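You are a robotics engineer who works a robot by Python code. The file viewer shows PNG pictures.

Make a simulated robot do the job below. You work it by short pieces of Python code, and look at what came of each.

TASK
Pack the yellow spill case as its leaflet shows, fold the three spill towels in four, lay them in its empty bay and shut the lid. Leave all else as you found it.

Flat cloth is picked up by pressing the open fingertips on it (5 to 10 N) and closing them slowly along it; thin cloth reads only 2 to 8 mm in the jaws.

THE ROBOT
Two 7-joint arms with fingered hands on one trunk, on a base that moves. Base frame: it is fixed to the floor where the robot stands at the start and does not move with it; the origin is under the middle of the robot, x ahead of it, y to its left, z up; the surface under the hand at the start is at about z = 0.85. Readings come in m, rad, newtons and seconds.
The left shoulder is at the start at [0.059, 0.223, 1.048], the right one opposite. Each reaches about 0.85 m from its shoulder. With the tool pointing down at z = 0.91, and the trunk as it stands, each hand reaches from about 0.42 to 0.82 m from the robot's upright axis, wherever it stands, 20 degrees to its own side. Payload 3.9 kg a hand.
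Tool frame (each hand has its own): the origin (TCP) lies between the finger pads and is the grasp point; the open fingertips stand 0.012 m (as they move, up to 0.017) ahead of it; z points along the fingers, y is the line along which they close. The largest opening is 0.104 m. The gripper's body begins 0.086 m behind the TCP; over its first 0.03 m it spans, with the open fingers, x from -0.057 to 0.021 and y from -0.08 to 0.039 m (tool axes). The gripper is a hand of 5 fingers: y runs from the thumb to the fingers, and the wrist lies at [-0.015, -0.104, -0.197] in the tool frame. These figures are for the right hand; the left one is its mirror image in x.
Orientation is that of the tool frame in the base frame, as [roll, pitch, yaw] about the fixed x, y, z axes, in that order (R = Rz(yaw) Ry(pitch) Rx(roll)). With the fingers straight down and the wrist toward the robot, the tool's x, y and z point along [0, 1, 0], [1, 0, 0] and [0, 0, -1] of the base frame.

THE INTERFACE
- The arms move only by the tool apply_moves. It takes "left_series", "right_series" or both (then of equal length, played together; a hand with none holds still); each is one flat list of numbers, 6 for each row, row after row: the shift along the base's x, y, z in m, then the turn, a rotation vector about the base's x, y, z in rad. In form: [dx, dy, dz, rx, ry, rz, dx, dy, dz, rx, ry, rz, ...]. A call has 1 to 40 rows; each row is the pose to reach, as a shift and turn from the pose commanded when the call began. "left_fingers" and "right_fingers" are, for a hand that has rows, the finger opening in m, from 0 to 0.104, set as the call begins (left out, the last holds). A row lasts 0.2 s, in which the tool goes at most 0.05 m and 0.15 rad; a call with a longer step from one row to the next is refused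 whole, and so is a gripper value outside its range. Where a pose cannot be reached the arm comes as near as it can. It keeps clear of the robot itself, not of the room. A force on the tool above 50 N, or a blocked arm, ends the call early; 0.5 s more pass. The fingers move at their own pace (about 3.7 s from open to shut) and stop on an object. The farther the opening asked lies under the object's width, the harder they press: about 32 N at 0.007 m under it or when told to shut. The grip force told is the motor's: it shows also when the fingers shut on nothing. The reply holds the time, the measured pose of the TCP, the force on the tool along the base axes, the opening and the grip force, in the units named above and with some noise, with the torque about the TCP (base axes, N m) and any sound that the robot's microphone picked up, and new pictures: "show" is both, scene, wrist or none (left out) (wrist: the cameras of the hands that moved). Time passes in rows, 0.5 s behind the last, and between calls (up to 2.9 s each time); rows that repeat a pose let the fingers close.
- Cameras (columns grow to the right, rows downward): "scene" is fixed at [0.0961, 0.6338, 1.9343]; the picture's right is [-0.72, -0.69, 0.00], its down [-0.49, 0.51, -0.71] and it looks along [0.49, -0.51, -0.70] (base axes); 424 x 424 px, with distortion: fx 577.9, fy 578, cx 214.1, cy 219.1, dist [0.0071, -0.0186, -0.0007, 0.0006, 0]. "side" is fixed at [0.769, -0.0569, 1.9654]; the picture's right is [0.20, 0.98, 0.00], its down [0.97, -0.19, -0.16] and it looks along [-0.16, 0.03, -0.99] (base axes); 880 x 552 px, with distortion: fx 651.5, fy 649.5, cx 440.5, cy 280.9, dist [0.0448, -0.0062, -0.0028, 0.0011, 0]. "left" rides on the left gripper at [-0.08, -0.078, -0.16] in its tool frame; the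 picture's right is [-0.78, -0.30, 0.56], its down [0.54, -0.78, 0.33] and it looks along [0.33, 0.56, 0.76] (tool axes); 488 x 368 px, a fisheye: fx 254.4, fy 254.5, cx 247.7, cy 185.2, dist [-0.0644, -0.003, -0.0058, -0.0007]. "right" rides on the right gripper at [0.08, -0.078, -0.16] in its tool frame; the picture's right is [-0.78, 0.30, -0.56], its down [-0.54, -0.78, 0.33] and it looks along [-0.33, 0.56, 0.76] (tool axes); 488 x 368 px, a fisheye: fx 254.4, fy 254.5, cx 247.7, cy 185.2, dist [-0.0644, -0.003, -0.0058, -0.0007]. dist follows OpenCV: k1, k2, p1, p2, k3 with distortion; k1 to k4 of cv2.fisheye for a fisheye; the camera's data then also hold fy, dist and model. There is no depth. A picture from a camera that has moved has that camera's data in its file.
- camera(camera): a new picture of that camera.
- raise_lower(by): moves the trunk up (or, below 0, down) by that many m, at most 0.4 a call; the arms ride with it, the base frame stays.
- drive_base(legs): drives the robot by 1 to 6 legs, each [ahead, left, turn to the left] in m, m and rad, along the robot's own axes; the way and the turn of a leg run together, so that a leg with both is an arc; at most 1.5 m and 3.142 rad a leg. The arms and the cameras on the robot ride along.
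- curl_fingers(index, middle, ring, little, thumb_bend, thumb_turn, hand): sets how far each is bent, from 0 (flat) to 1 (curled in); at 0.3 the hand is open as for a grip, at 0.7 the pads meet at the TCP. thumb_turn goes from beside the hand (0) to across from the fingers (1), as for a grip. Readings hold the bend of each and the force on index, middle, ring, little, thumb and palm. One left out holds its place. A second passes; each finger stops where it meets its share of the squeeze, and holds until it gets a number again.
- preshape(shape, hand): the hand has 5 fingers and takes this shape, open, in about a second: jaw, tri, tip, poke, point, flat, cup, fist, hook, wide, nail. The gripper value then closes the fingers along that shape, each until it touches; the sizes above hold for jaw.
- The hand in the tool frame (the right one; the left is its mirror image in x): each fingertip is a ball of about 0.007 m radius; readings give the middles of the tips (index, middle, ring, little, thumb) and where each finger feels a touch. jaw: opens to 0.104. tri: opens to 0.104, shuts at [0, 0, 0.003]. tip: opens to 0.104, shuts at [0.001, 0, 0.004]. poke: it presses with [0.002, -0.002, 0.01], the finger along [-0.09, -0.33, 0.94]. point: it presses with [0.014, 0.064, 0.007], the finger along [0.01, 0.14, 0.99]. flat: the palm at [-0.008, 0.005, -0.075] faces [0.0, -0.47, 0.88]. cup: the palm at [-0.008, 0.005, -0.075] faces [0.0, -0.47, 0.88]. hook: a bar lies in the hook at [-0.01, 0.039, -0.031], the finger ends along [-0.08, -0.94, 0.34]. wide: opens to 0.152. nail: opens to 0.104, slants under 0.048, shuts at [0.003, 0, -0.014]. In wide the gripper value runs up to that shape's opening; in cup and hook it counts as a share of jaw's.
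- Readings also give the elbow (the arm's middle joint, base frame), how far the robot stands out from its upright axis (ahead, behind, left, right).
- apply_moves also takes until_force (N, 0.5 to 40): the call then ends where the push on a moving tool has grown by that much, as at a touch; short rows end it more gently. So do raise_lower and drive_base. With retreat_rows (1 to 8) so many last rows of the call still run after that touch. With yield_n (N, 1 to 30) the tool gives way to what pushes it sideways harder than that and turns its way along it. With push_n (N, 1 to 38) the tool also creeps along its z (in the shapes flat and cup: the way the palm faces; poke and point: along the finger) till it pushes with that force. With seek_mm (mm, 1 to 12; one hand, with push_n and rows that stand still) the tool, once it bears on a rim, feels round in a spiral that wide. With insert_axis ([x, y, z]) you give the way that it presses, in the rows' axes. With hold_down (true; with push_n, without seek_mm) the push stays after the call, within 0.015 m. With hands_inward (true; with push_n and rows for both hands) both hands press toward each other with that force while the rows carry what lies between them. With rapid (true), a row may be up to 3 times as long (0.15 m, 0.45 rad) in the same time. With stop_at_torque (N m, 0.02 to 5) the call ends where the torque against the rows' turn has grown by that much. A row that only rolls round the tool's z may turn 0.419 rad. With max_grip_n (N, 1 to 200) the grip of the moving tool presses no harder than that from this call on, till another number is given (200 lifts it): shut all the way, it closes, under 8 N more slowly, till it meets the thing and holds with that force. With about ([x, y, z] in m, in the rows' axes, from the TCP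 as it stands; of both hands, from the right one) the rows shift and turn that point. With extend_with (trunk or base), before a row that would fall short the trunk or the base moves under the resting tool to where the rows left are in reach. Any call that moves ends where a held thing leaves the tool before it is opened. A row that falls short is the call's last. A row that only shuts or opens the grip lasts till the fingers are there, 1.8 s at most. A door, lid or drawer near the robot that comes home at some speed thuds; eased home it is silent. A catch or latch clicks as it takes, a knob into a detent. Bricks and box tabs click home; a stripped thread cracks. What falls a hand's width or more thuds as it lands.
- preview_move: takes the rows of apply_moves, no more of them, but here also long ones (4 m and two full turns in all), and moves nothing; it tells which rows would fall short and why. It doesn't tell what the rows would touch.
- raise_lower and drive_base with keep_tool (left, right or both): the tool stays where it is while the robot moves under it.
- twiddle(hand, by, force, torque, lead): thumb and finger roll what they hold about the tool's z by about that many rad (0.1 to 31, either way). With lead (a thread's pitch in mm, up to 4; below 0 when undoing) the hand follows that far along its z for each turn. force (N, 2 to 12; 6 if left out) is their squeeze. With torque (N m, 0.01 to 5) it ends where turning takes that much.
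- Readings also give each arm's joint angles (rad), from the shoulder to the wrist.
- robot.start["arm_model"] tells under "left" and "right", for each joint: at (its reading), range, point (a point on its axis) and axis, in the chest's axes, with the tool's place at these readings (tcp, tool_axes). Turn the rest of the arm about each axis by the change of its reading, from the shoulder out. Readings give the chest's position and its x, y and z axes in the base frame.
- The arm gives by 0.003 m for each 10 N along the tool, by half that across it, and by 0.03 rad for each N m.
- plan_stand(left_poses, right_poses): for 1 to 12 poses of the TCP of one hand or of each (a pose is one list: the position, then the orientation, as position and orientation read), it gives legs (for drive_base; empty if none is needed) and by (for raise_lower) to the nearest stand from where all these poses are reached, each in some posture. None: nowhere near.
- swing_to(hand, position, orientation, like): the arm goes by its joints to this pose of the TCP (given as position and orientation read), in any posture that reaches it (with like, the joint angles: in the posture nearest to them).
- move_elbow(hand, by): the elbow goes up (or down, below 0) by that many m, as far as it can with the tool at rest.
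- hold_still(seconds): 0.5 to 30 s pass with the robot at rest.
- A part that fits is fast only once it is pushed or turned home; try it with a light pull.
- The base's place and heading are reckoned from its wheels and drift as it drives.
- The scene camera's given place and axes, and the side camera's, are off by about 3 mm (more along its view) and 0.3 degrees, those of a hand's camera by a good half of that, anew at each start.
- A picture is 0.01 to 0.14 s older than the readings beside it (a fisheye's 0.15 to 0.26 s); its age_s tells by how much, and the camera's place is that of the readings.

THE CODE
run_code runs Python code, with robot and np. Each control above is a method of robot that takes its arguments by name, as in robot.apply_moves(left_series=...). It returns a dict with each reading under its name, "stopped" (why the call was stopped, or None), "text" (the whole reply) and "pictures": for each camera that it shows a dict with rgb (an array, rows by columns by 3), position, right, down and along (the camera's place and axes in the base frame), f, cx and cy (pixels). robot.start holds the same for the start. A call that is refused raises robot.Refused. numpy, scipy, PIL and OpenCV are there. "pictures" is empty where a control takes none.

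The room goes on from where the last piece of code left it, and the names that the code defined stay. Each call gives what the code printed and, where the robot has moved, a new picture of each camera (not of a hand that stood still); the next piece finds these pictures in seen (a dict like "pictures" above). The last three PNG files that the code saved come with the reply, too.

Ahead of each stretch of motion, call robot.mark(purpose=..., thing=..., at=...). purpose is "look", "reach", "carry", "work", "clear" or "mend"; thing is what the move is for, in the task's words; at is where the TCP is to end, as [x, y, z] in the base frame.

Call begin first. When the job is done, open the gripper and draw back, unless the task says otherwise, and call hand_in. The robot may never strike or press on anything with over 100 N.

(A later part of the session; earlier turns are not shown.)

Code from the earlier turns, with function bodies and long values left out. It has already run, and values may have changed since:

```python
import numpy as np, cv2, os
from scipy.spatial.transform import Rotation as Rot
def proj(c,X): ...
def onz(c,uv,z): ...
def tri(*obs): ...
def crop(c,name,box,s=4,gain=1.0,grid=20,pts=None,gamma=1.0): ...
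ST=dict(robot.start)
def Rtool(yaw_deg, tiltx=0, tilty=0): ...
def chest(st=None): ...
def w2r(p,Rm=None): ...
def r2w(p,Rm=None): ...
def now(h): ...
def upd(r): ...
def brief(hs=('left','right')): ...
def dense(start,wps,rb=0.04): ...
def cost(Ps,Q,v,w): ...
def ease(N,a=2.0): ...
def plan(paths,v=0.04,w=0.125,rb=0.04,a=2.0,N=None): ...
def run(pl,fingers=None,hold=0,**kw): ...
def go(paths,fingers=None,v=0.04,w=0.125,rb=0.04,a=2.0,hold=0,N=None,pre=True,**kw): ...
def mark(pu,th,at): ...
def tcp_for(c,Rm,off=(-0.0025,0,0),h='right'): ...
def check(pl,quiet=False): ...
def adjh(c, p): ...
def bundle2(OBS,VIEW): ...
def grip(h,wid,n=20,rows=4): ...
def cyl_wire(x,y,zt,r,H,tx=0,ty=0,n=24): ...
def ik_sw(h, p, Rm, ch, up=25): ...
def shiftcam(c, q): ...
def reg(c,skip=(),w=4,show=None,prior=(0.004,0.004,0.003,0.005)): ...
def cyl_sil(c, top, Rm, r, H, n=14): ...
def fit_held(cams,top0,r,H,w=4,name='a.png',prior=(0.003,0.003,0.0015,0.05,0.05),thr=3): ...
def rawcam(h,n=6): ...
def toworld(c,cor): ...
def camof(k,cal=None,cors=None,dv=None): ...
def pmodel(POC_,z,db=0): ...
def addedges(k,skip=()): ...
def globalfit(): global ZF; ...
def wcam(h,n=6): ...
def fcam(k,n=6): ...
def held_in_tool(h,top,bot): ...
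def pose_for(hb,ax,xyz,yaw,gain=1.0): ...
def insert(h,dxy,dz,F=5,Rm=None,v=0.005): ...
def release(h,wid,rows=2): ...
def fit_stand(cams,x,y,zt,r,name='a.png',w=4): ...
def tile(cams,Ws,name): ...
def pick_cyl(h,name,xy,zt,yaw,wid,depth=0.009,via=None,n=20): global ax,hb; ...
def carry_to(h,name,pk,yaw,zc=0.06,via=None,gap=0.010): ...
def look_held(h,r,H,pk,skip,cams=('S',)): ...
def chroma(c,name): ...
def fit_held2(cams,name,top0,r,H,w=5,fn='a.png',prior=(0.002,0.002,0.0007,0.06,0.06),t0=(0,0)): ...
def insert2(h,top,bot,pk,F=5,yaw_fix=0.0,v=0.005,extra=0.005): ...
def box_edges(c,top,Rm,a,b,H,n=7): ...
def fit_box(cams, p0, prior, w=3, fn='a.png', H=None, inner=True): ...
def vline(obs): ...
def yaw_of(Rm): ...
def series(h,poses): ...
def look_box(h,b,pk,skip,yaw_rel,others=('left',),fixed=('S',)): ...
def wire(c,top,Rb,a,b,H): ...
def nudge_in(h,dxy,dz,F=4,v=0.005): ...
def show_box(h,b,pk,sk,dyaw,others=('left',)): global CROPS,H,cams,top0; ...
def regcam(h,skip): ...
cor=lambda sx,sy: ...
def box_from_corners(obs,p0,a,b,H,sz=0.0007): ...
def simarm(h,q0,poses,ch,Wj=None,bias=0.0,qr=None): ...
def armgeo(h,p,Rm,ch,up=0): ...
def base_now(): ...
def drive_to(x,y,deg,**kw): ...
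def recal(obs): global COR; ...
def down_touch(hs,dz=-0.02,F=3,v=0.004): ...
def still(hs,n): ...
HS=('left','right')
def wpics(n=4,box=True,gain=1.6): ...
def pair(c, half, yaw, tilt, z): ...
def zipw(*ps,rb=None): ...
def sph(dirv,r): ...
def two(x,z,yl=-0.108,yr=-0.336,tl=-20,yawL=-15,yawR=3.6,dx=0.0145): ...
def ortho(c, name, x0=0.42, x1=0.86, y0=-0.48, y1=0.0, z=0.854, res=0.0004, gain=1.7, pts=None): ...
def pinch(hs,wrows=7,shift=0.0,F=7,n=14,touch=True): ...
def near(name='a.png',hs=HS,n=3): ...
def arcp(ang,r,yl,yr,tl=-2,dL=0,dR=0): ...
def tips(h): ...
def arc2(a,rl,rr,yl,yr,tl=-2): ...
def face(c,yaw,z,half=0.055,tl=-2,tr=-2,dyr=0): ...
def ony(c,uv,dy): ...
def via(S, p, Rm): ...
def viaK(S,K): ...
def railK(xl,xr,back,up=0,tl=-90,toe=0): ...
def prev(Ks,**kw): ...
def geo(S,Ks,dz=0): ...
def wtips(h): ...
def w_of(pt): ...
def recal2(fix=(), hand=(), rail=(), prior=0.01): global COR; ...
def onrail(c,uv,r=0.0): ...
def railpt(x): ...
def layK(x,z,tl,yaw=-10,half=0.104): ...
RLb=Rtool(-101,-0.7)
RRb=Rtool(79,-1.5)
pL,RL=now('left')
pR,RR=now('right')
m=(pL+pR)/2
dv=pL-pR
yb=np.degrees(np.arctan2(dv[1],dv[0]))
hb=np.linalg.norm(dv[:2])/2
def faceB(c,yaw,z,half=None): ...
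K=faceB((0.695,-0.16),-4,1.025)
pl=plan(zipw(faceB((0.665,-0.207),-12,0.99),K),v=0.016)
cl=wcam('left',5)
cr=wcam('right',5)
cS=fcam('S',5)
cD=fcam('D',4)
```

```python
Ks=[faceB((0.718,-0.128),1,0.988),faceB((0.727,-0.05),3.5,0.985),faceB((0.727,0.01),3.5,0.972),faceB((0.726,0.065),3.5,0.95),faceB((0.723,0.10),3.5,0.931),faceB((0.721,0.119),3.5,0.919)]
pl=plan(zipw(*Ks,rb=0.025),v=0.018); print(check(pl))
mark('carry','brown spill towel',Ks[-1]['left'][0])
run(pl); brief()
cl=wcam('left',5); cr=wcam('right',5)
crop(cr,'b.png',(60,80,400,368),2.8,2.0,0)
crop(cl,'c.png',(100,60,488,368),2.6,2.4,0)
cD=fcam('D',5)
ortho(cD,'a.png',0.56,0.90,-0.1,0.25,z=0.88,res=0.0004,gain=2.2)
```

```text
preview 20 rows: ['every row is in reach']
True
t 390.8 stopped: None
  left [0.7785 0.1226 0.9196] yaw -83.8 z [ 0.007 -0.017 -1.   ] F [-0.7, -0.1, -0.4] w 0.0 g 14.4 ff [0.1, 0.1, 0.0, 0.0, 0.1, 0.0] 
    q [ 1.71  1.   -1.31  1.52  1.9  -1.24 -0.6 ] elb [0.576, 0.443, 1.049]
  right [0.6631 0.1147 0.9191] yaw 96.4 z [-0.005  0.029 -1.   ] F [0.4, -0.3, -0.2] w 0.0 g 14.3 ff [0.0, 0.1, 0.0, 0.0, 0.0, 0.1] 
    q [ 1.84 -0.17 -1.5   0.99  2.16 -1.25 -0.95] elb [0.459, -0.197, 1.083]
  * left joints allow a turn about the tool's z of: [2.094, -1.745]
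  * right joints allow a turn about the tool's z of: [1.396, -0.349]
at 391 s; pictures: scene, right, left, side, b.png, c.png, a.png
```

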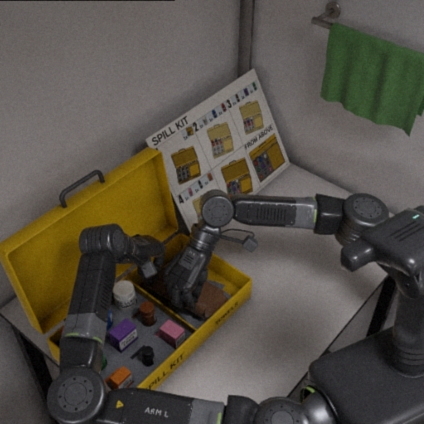

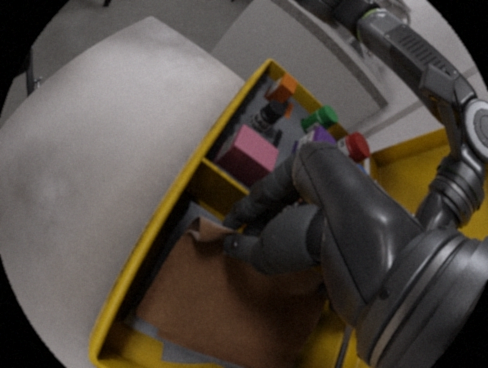

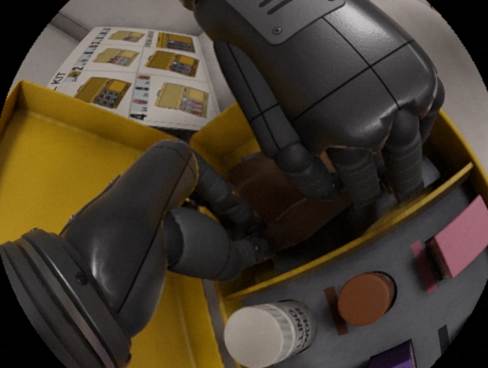

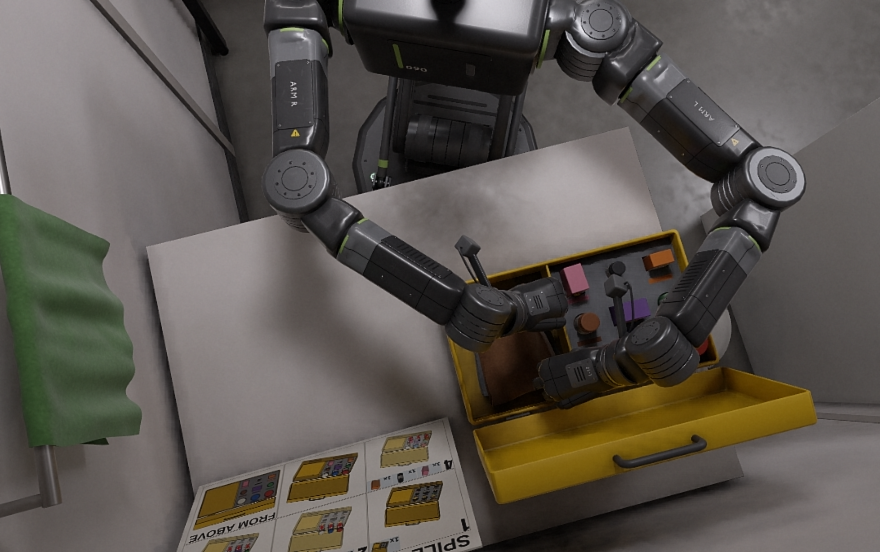

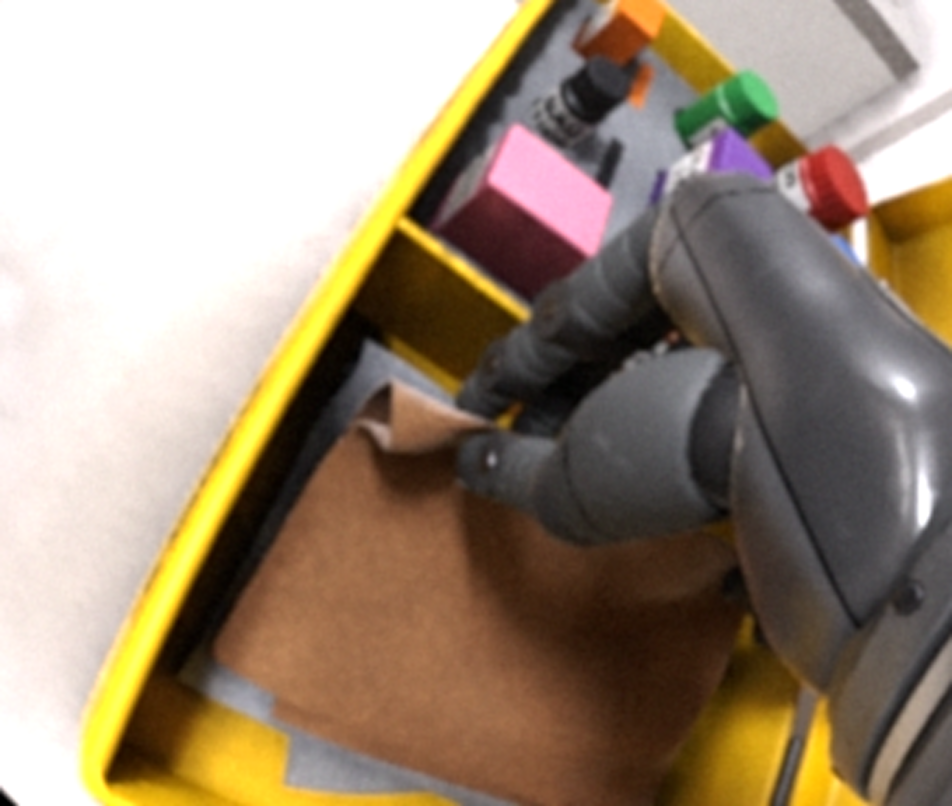

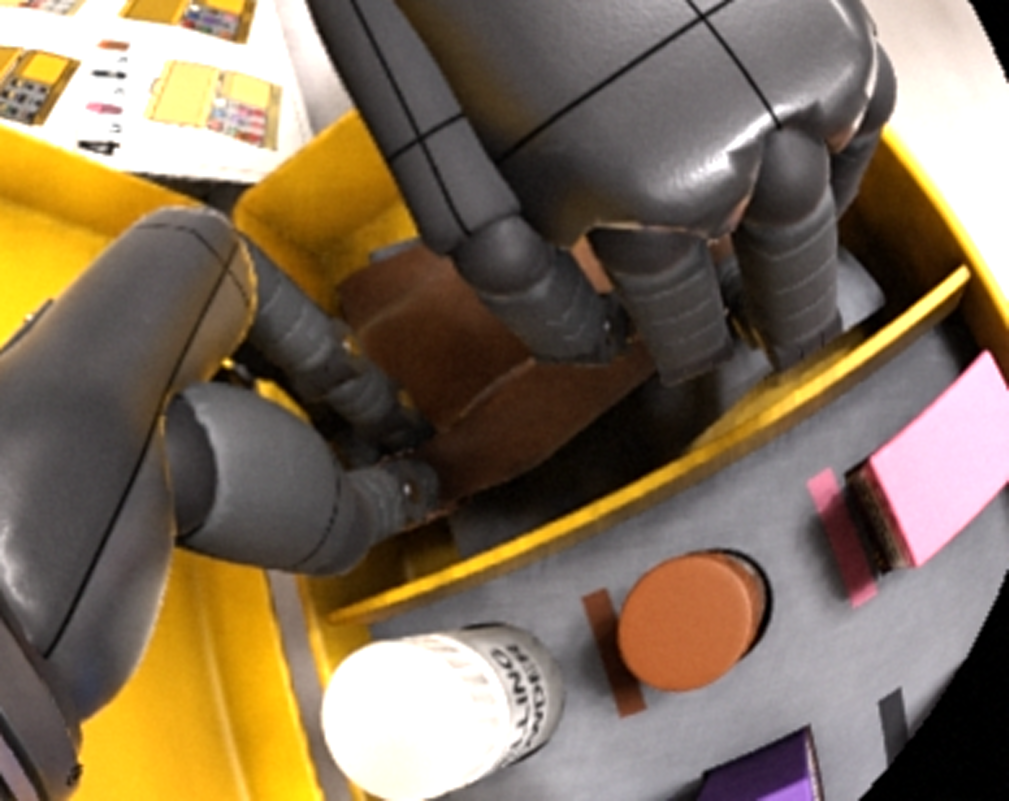

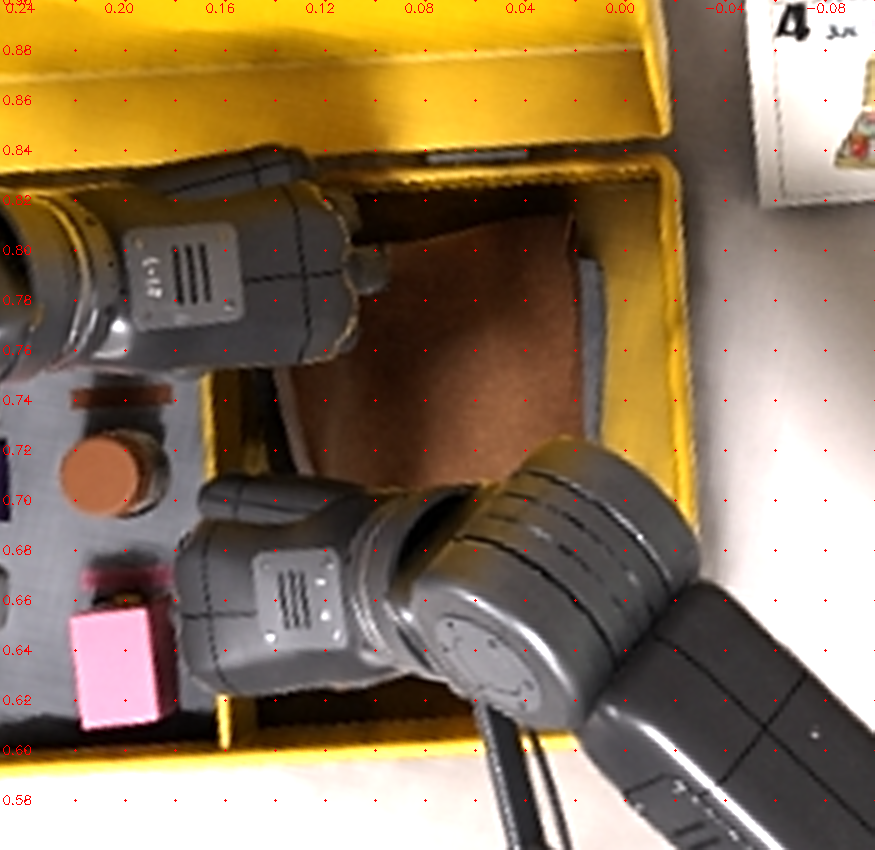

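```python
mark('clear','brown spill towel',faceB((0.715,0.11),3.5,0.99)['left'][0])
run(still(HS,4),{'left':0.022,'right':0.02})
SG=(0.165,0.078,-50)
Ks=[railK(0.728,0.524,0.09),railK(0.728,0.524,-0.002),railK(0.728,0.524,0.12,0.045,-75),pair((0.61,-0.255),0.103,-80,-60,1.36),pair((0.55,-0.29),0.104,-60,-35,1.25)]
geo(SG,Ks)
K0=viaK(SG,Ks[0]); print(K0['left'][0],K0['right'][0])
Ku=faceB((0.718,0.118),3.5,0.975,0.06)
W={'left':[Ku['left']+(0.02,),(np.array([0.765,0.10,1.09]),Rtool(-80,-15)),(np.array([0.78,0.04,1.24]),Rtool(-65,-58)),K0['left']],
   'right':[Ku['right']+(0.02,),(np.array([0.635,0.02,1.07]),Rtool(62,-12)),(np.array([0.635,-0.08,1.21]),Rtool(-5,-50)),K0['right']]}
pl=plan(W,v=0.04,w=0.14); ok=check(pl)
prev([{h:W[h][i][:2] for h in HS} for i in range(4)]+[viaK(SG,K) for K in Ks[1:]])
for h in HS:
    for p,Rm in pl[h][::3]:
        dd,E,wr,out,bend=armgeo(h,p,Rm,chest(),up=0); print(h,p.round(3),dd.round(3),E.round(3),wr.round(3),round(bend))
cr=wcam('right',4); crop(cr,'b.png',(60,80,400,368),2.8,2.0,0)
```

```text
l d=0.509 E=[0.69 0.14 1.14] bend=21 | r d=0.494 E=[ 0.26 -0.33  1.14] bend=104 |
 l d=0.575 E=[0.66 0.04 1.14] bend=23 | r d=0.517 E=[ 0.23 -0.36  1.14] bend=94 |
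 l d=0.521 E=[0.67 0.17 1.19] bend=8 | r d=0.533 E=[ 0.27 -0.28  1.19] bend=108 |
 l d=0.487 E=[0.65 0.25 1.22] bend=23 | r d=0.533 E=[ 0.28 -0.25  1.22] bend=117 |
 l d=0.424 E=[0.66 0.19 1.21] bend=68 | r d=0.443 E=[ 0.16 -0.37  1.21] bend=111 |
[ 0.8603 -0.021   1.3287] [ 0.6881 -0.1311  1.3287]
preview 26 rows: ['every row is in reach']
['every row is in reach']
left [0.778 0.122 0.925] 0.486 [0.573 0.449 1.087] [0.781 0.231 1.121] 66
left [0.776 0.119 0.989] 0.495 [0.57  0.444 1.119] [0.778 0.233 1.182] 70
left [0.769 0.106 1.057] 0.495 [0.556 0.452 1.146] [0.761 0.247 1.231] 67
left [0.768 0.089 1.118] 0.488 [0.54  0.464 1.161] [0.742 0.261 1.259] 57
left [0.772 0.07  1.165] 0.473 [0.529 0.476 1.163] [0.724 0.266 1.262] 43
left [0.777 0.052 1.211] 0.458 [0.525 0.48  1.162] [0.708 0.259 1.259] 28
left [0.794 0.03  1.253] 0.455 [0.537 0.469 1.157] [0.709 0.237 1.25 ] 13
left [0.827 0.005 1.291] 0.476 [0.565 0.437 1.149] [0.734 0.201 1.236] 9
left [ 0.858 -0.019  1.326] 0.507 [0.591 0.392 1.142] [0.764 0.157 1.225] 20
right [0.662 0.115 0.929] 0.577 [ 0.461 -0.19   1.088] [0.689 0.007 1.123] 75
right [0.649 0.079 1.01 ] 0.541 [ 0.439 -0.252  1.128] [ 0.648 -0.044  1.197] 70
right [0.637 0.023 1.069] 0.479 [ 0.39  -0.332  1.151] [ 0.577 -0.111  1.239] 58
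right [ 0.635 -0.012  1.115] 0.42 [ 0.35  -0.372  1.161] [ 0.504 -0.129  1.254] 51
right [ 0.635 -0.042  1.157] 0.374 [ 0.336 -0.382  1.165] [ 0.449 -0.116  1.257] 59
right [ 0.637 -0.072  1.201] 0.355 [ 0.355 -0.364  1.166] [ 0.42  -0.083  1.256] 80
right [ 0.65  -0.095  1.244] 0.375 [ 0.395 -0.319  1.16 ] [ 0.436 -0.032  1.248] 98
right [ 0.669 -0.113  1.287] 0.426 [ 0.423 -0.275  1.15 ] [0.489 0.009 1.234] 105
right [ 0.687 -0.13   1.325] 0.49 [ 0.439 -0.238  1.143] [0.562 0.027 1.225] 104
at 393 s; pictures: scene, right, left, side, b.png
```

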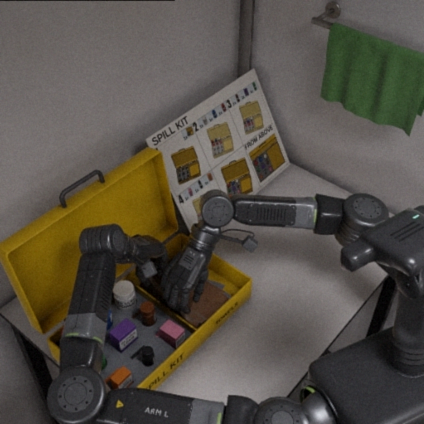

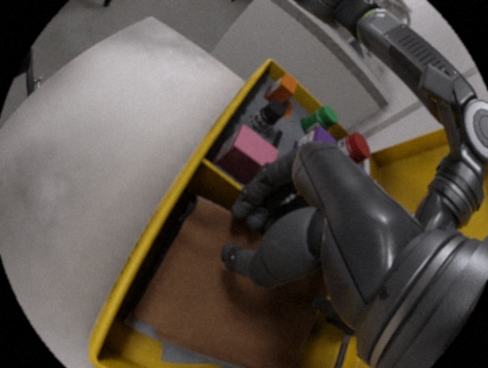

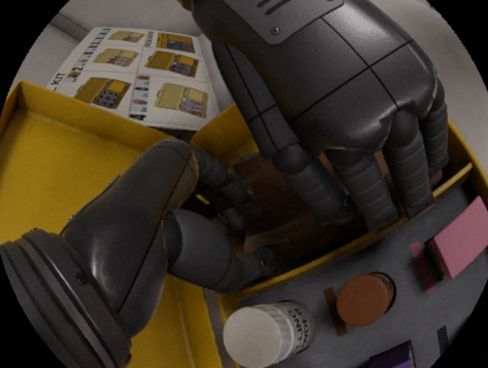

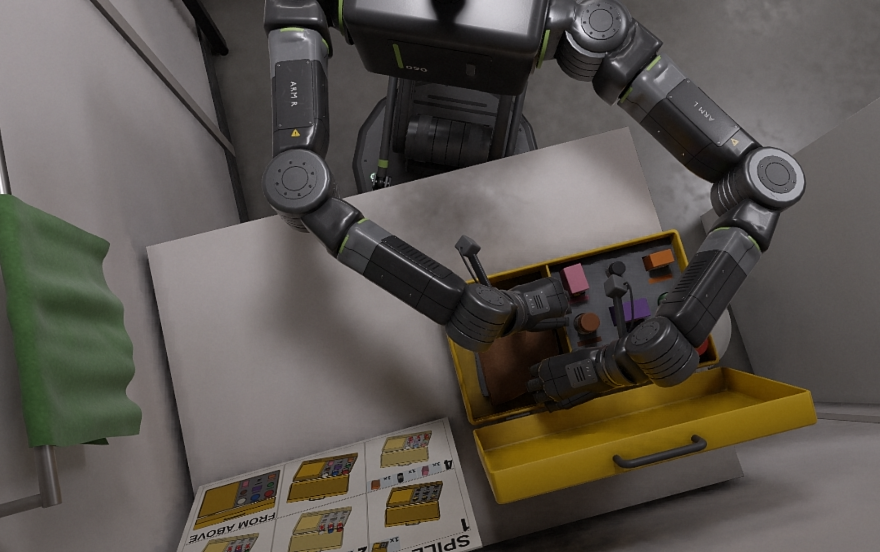

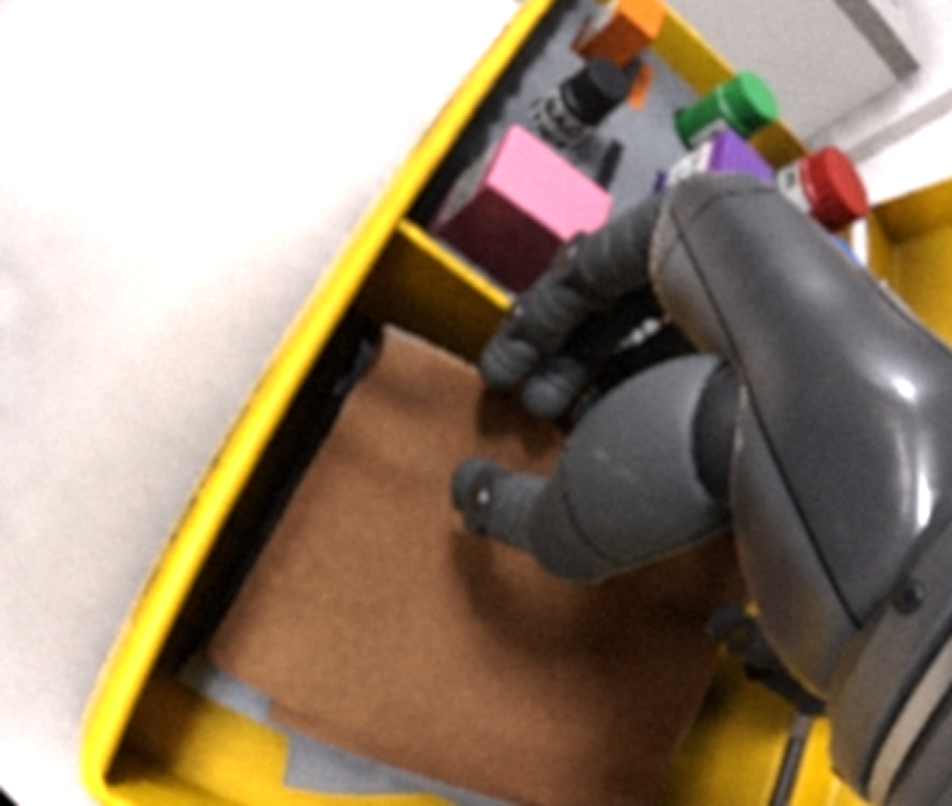

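```python
mark('reach','green spill towel',Ks[0]['left'][0])
run(pl); brief()
drive_to(*SG); brief()
cl=wcam('left',6); cr=wcam('right',6); cD=fcam('D',6); cS=fcam('S',6)
P=np.r_[wtips('left'),wtips('right'),[cl['position']-0.006*cl['along'],cr['position']-0.006*cr['along']]]
RP=np.array([railpt(x) for x in np.arange(0.804,0.1,-0.02)])
crop(cD,'a.png',(20,150,340,480),4,1.8,20,pts=proj(cD,P))
crop(cl,'b.png',(130,40,488,368),3,2.0,20,pts=proj(cl,RP))
crop(cr,'c.png',(0,40,358,368),3,2.0,20,pts=proj(cr,RP))
```

```text
t 398.9 stopped: None
  left [ 0.8603 -0.0206  1.3285] yaw 15.1 z [ 0.538 -0.843 -0.002] F [0.1, 1.5, -0.4] w 0.0212 g 0.1 ff [0.0, 0.0, 0.0, 0.0, 0.0, 0.0] 
    q [ 1.66  0.66 -0.83  1.4   1.19 -0.02  0.16] elb [0.618, 0.344, 1.044]
  right [ 0.6881 -0.1305  1.3287] yaw -3.7 z [ 0.539 -0.842 -0.002] F [0.2, -0.4, -0.6] w 0.0206 g 0.0 ff [0.0, 0.0, 0.0, 0.1, 0.1, 0.0] 
    q [ 2.56 -0.07 -1.98  1.47  0.29 -1.96  1.59] elb [0.362, -0.194, 1.284]
  * left joints allow a turn about the tool's z of: [0.0, 0.0]
  * right joints allow a turn about the tool's z of: [0.349, -2.967]
base [ 0.1638  0.076  -0.8853] -50.72566621487217
t 401.1 stopped: None
  left [ 0.7168 -0.3523  1.329 ] yaw -10.8 z [ 0.048 -0.999 -0.001] F [0.6, 1.0, -0.5] w 0.0212 g 0.1 ff [0.1, 0.1, 0.0, 0.0, 0.0, 0.0] 
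    q [ 1.66  0.66 -0.83  1.4   1.19 -0.02  0.16] elb [0.687, 0.084, 1.044]
  right [ 0.5127 -0.3625  1.3288] yaw -33.5 z [ 0.05  -0.999 -0.002] F [0.1, -0.4, -0.6] w 0.0206 g 0.0 ff [0.0, 0.0, 0.1, 0.0, 0.0, 0.1] 
    q [ 2.56 -0.07 -1.98  1.47  0.29 -1.96  1.59] elb [0.198, -0.256, 1.284]
at 401 s; pictures: scene, right, left, side, a.png, b.png, c.png
```

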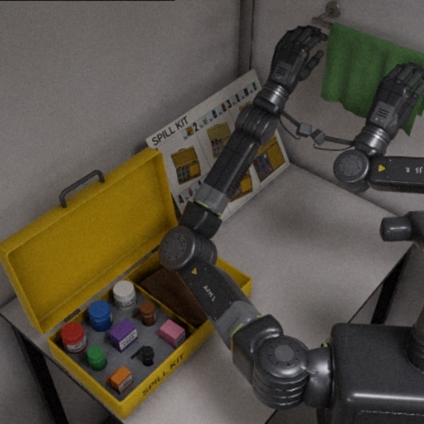

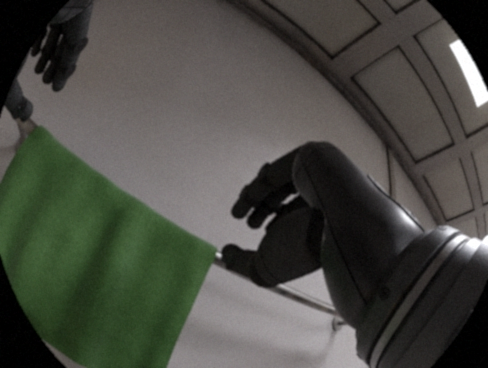

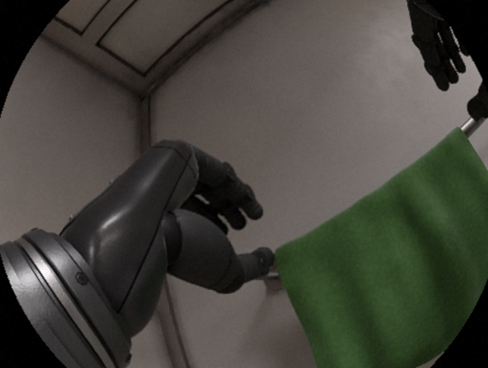

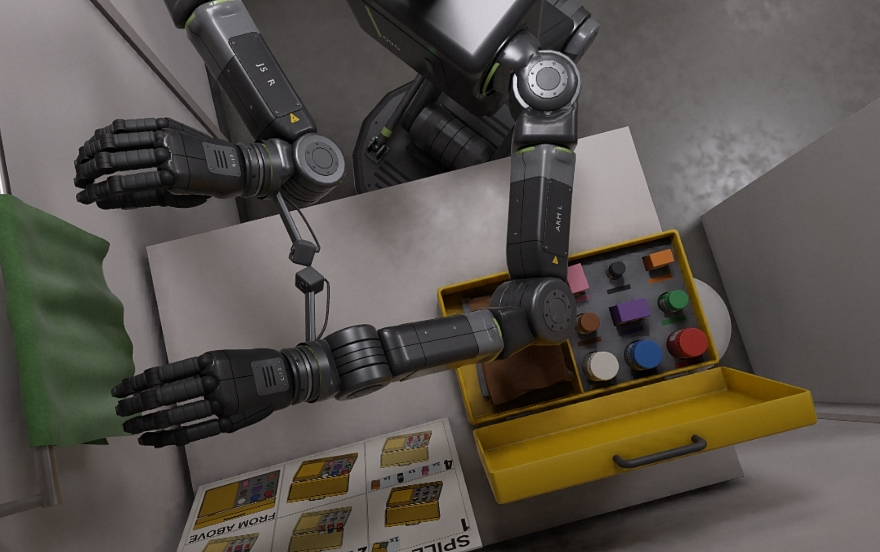

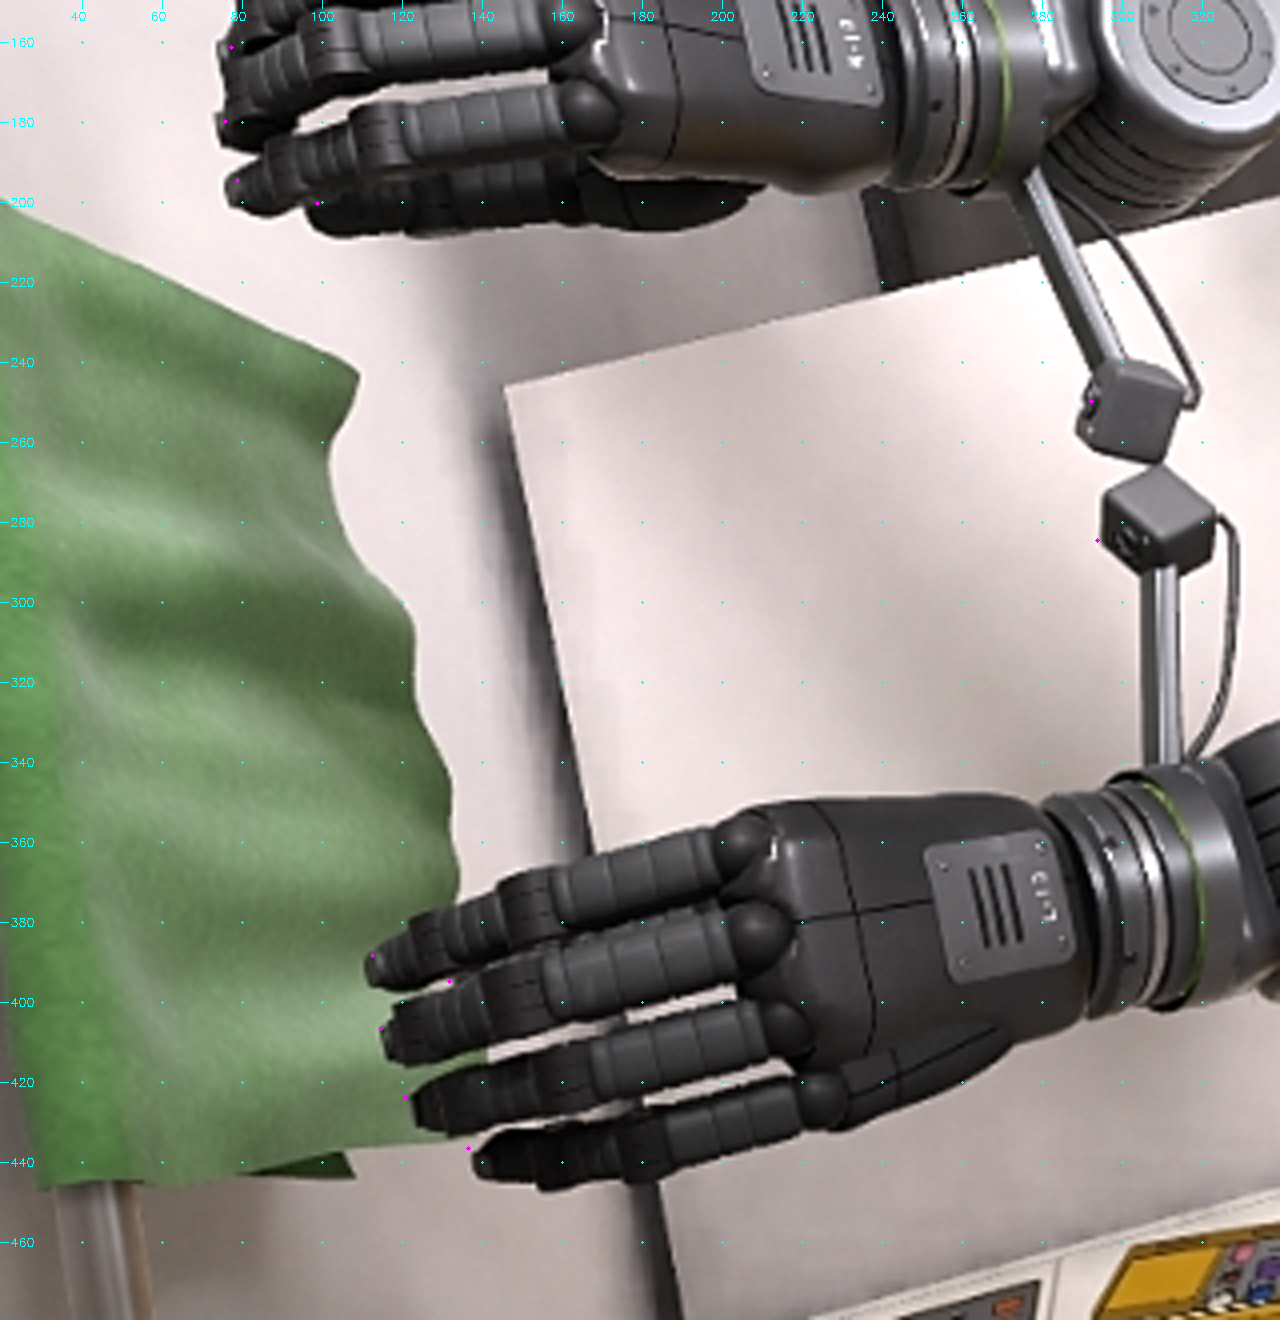

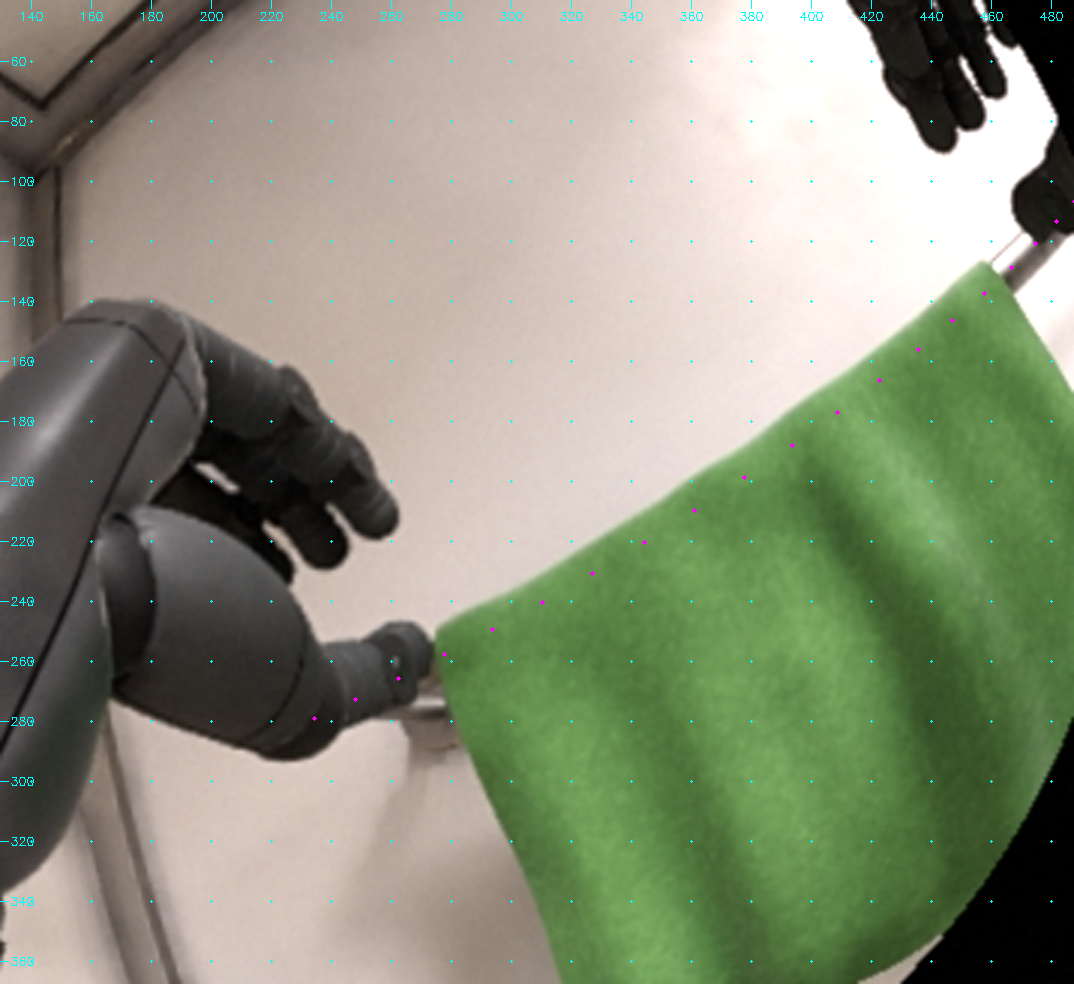

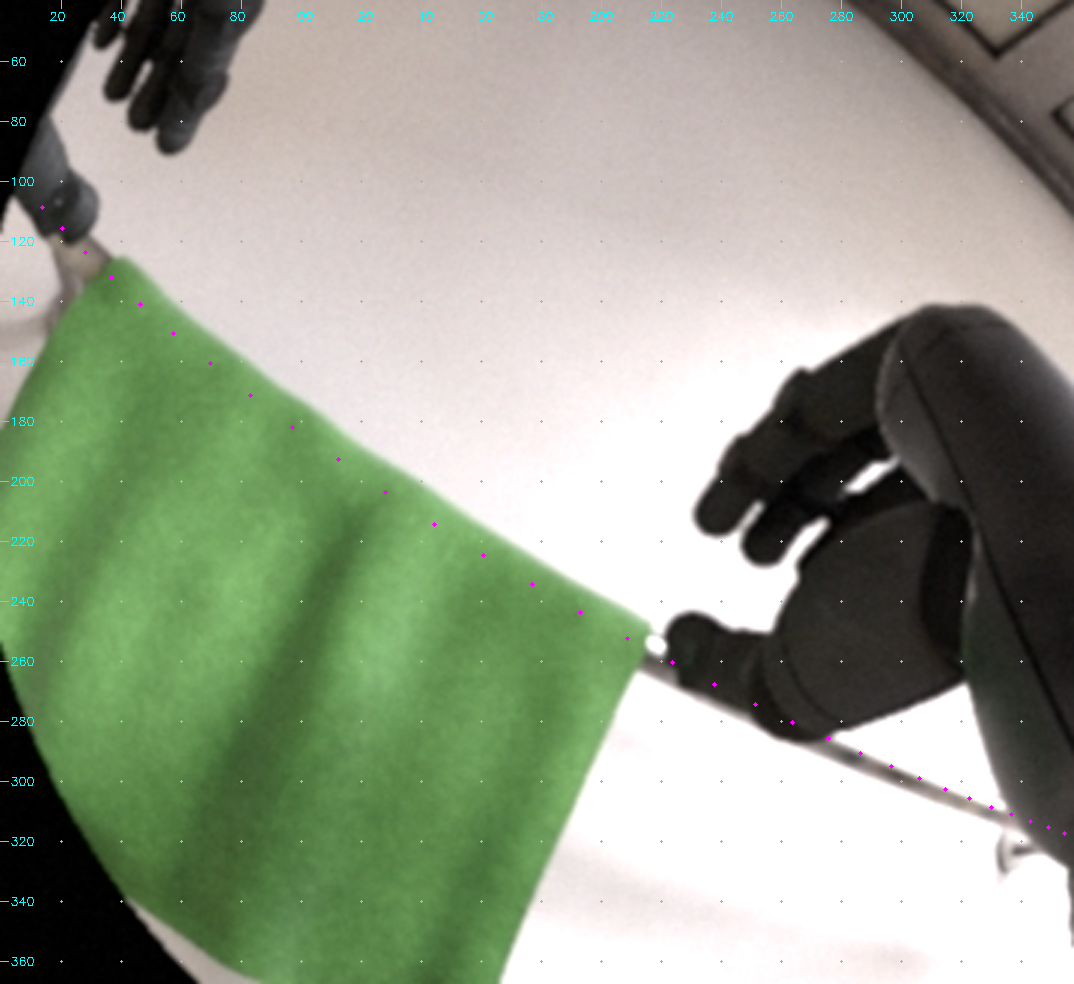

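```python
tl_=wtips('left'); tr_=wtips('right')
fix=[(cD,np.array(uv),tl_[i]) for i,uv in enumerate([(115.5,391),(120,410),(127.5,427),(142.5,440)])]+[(cD,np.array(uv),tr_[i]) for i,uv in enumerate([(80.5,196.5),(78.5,181.5)])]
recal2(fix=fix,prior=0.004)
cl=wcam('left',6); cr=wcam('right',6)
print('far edge',onrail(cl,(276.5,259)),onrail(cr,(33.5,129.5)))
print('near edge',onrail(cl,(464.5,132)),onrail(cr,(214,257)))
print('rail',onrail(cl,(470,124.5)),onrail(cr,(245,271.5)),onrail(cr,(300,297.5)))
brief()
Ks=[railK(0.728,0.525,0.05),railK(0.728,0.525,-0.002)]
pl=plan(zipw(*Ks),v=0.016); check(pl)
```

```text
shift [-0.0006 -0.0012  0.0098] res [ 1.9  0.1 -0.1 -0.5 -1.5 -0.4 -0.5 -0.8  1.   1.2 -0.1  1.3 -0.2 -0.3  0.5]
COR [-0.0022  0.0056 -0.0174] base [0.1632 0.0748] -50.166084913789
far edge (array([ 0.752 , -0.4329,  1.3287]), array([-0.    ,  0.0001,  0.0004])) (array([ 0.7571, -0.4326,  1.3287]), array([-0.    ,  0.0003,  0.0008]))
near edge (array([ 0.4937, -0.4489,  1.3287]), array([ 0.    , -0.0002, -0.0008])) (array([ 0.4995, -0.4486,  1.3287]), array([ 0.    , -0.0004, -0.0012]))
rail (array([ 0.4788, -0.4499,  1.3287]), array([-0.    ,  0.0003,  0.0009])) (array([ 0.4568, -0.4512,  1.3287]), array([-0.    ,  0.    ,  0.0001])) (array([ 0.3597, -0.4573,  1.3287]), array([ 0.    , -0.0004, -0.0012]))
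t 401.1 stopped: None
  left [ 0.7204 -0.3481  1.329 ] yaw -10.2 z [ 0.057 -0.998 -0.001] F [0.6, 1.0, -0.5] w 0.0212 g 0.1 ff [0.1, 0.1, 0.0, 0.0, 0.0, 0.0] 
    q [ 1.66  0.66 -0.83  1.4   1.19 -0.02  0.16] elb [0.687, 0.084, 1.044]
  right [ 0.5163 -0.3603  1.3288] yaw -32.9 z [ 0.059 -0.998 -0.002] F [0.1, -0.4, -0.6] w 0.0206 g 0.0 ff [0.0, 0.0, 0.1, 0.0, 0.0, 0.1] 
    q [ 2.56 -0.07 -1.98  1.47  0.29 -1.96  1.59] elb [0.198, -0.256, 1.284]
preview 8 rows: ['every row is in reach']
at 401 s; pictures: scene, side
```

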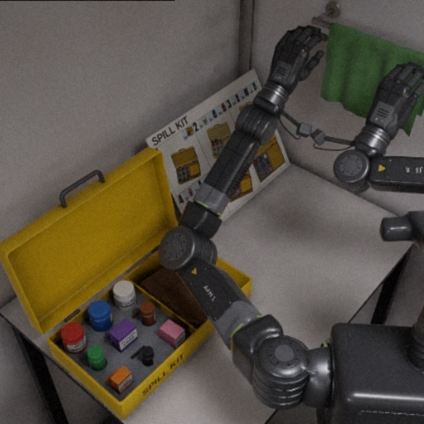

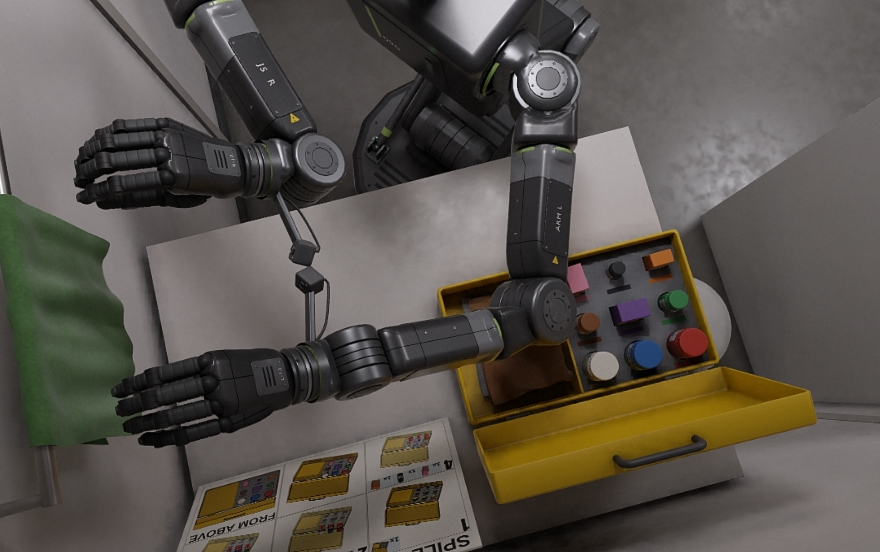

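```python
K=railK(0.7285,0.5245,-0.001,0.001)
mark('reach','green spill towel',K['left'][0])
pl=plan(zipw(railK(0.7285,0.5245,0.05,0.001),K),v=0.016); print(check(pl))
run(pl,{'left':0.035,'right':0.035},hold=1,until_force=6); brief()
if ST['stopped'] is None:
    near('b.png')
    mark('work','green spill towel',now('left')[0])
    run(still(HS,6),{'left':0.0,'right':0.0},max_grip_n=8); brief()
    for h in HS: print(np.array(ST[h+'_fingertips'])[[0,1,2,4]])
    near('a.png')
```

```text
preview 8 rows: ['every row is in reach']
True
t 405.2 stopped: None
  left [ 0.7282 -0.4349  1.33  ] yaw -10.2 z [ 0.057 -0.998 -0.001] F [0.5, 1.3, -0.5] w 0.0333 g 0.0 ff [0.0, 0.1, 0.0, 0.0, 0.0, 0.1] 
    q [ 1.91  0.48 -1.25  1.    1.12  0.25  0.42] elb [0.66, 0.029, 1.108]
  right [ 0.5252 -0.4478  1.3299] yaw -32.9 z [ 0.059 -0.998 -0.002] F [0.2, -0.3, -0.8] w 0.0348 g 0.1 ff [0.0, 0.1, 0.0, 0.0, 0.0, 0.0] 
    q [ 2.4   0.04 -1.94  1.34  0.09 -1.78  1.55] elb [0.191, -0.306, 1.248]
  * left joints allow a turn about the tool's z of: [0.698, 0.0]
  * right joints allow a turn about the tool's z of: [0.873, -2.793]
t 409.6 stopped: None
  left [ 0.7281 -0.4326  1.3321] yaw 113.5 z [ 0.066 -0.998  0.003] F [0.6, 4.1, 2.3] w 0.0043 g 8.0 ff [0.5, 0.0, 0.4, 0.0, 0.5, 0.1] 
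    q [ 1.9   0.47 -1.24  0.99  1.12  0.24  0.4 ] elb [0.659, 0.028, 1.107]
  right [ 0.5249 -0.4458  1.3311] yaw 23.3 z [ 0.061 -0.998  0.002] F [0.6, 1.4, 3.1] w 0.0084 g 8.0 ff [0.1, 0.1, 0.0, 0.1, 0.8, 0.1] 
    q [ 2.4   0.05 -1.94  1.34  0.09 -1.78  1.55] elb [0.191, -0.307, 1.248]
  * left joints allow a turn about the tool's z of: [0.698, 0.0]
  * right joints allow a turn about the tool's z of: [0.873, -2.793]
[[-0.0071  0.0118  0.0058]
 [ 0.0114  0.0135  0.0065]
 [ 0.0273  0.0102 -0.0001]
 [-0.0004 -0.0181  0.0042]]
[[ 0.0058  0.013   0.0048]
 [-0.011   0.0131  0.0053]
 [-0.0281  0.0131  0.0015]
 [-0.0004 -0.0168  0.0046]]
at 410 s; pictures: scene, right, left, side, b.png, a.png
```

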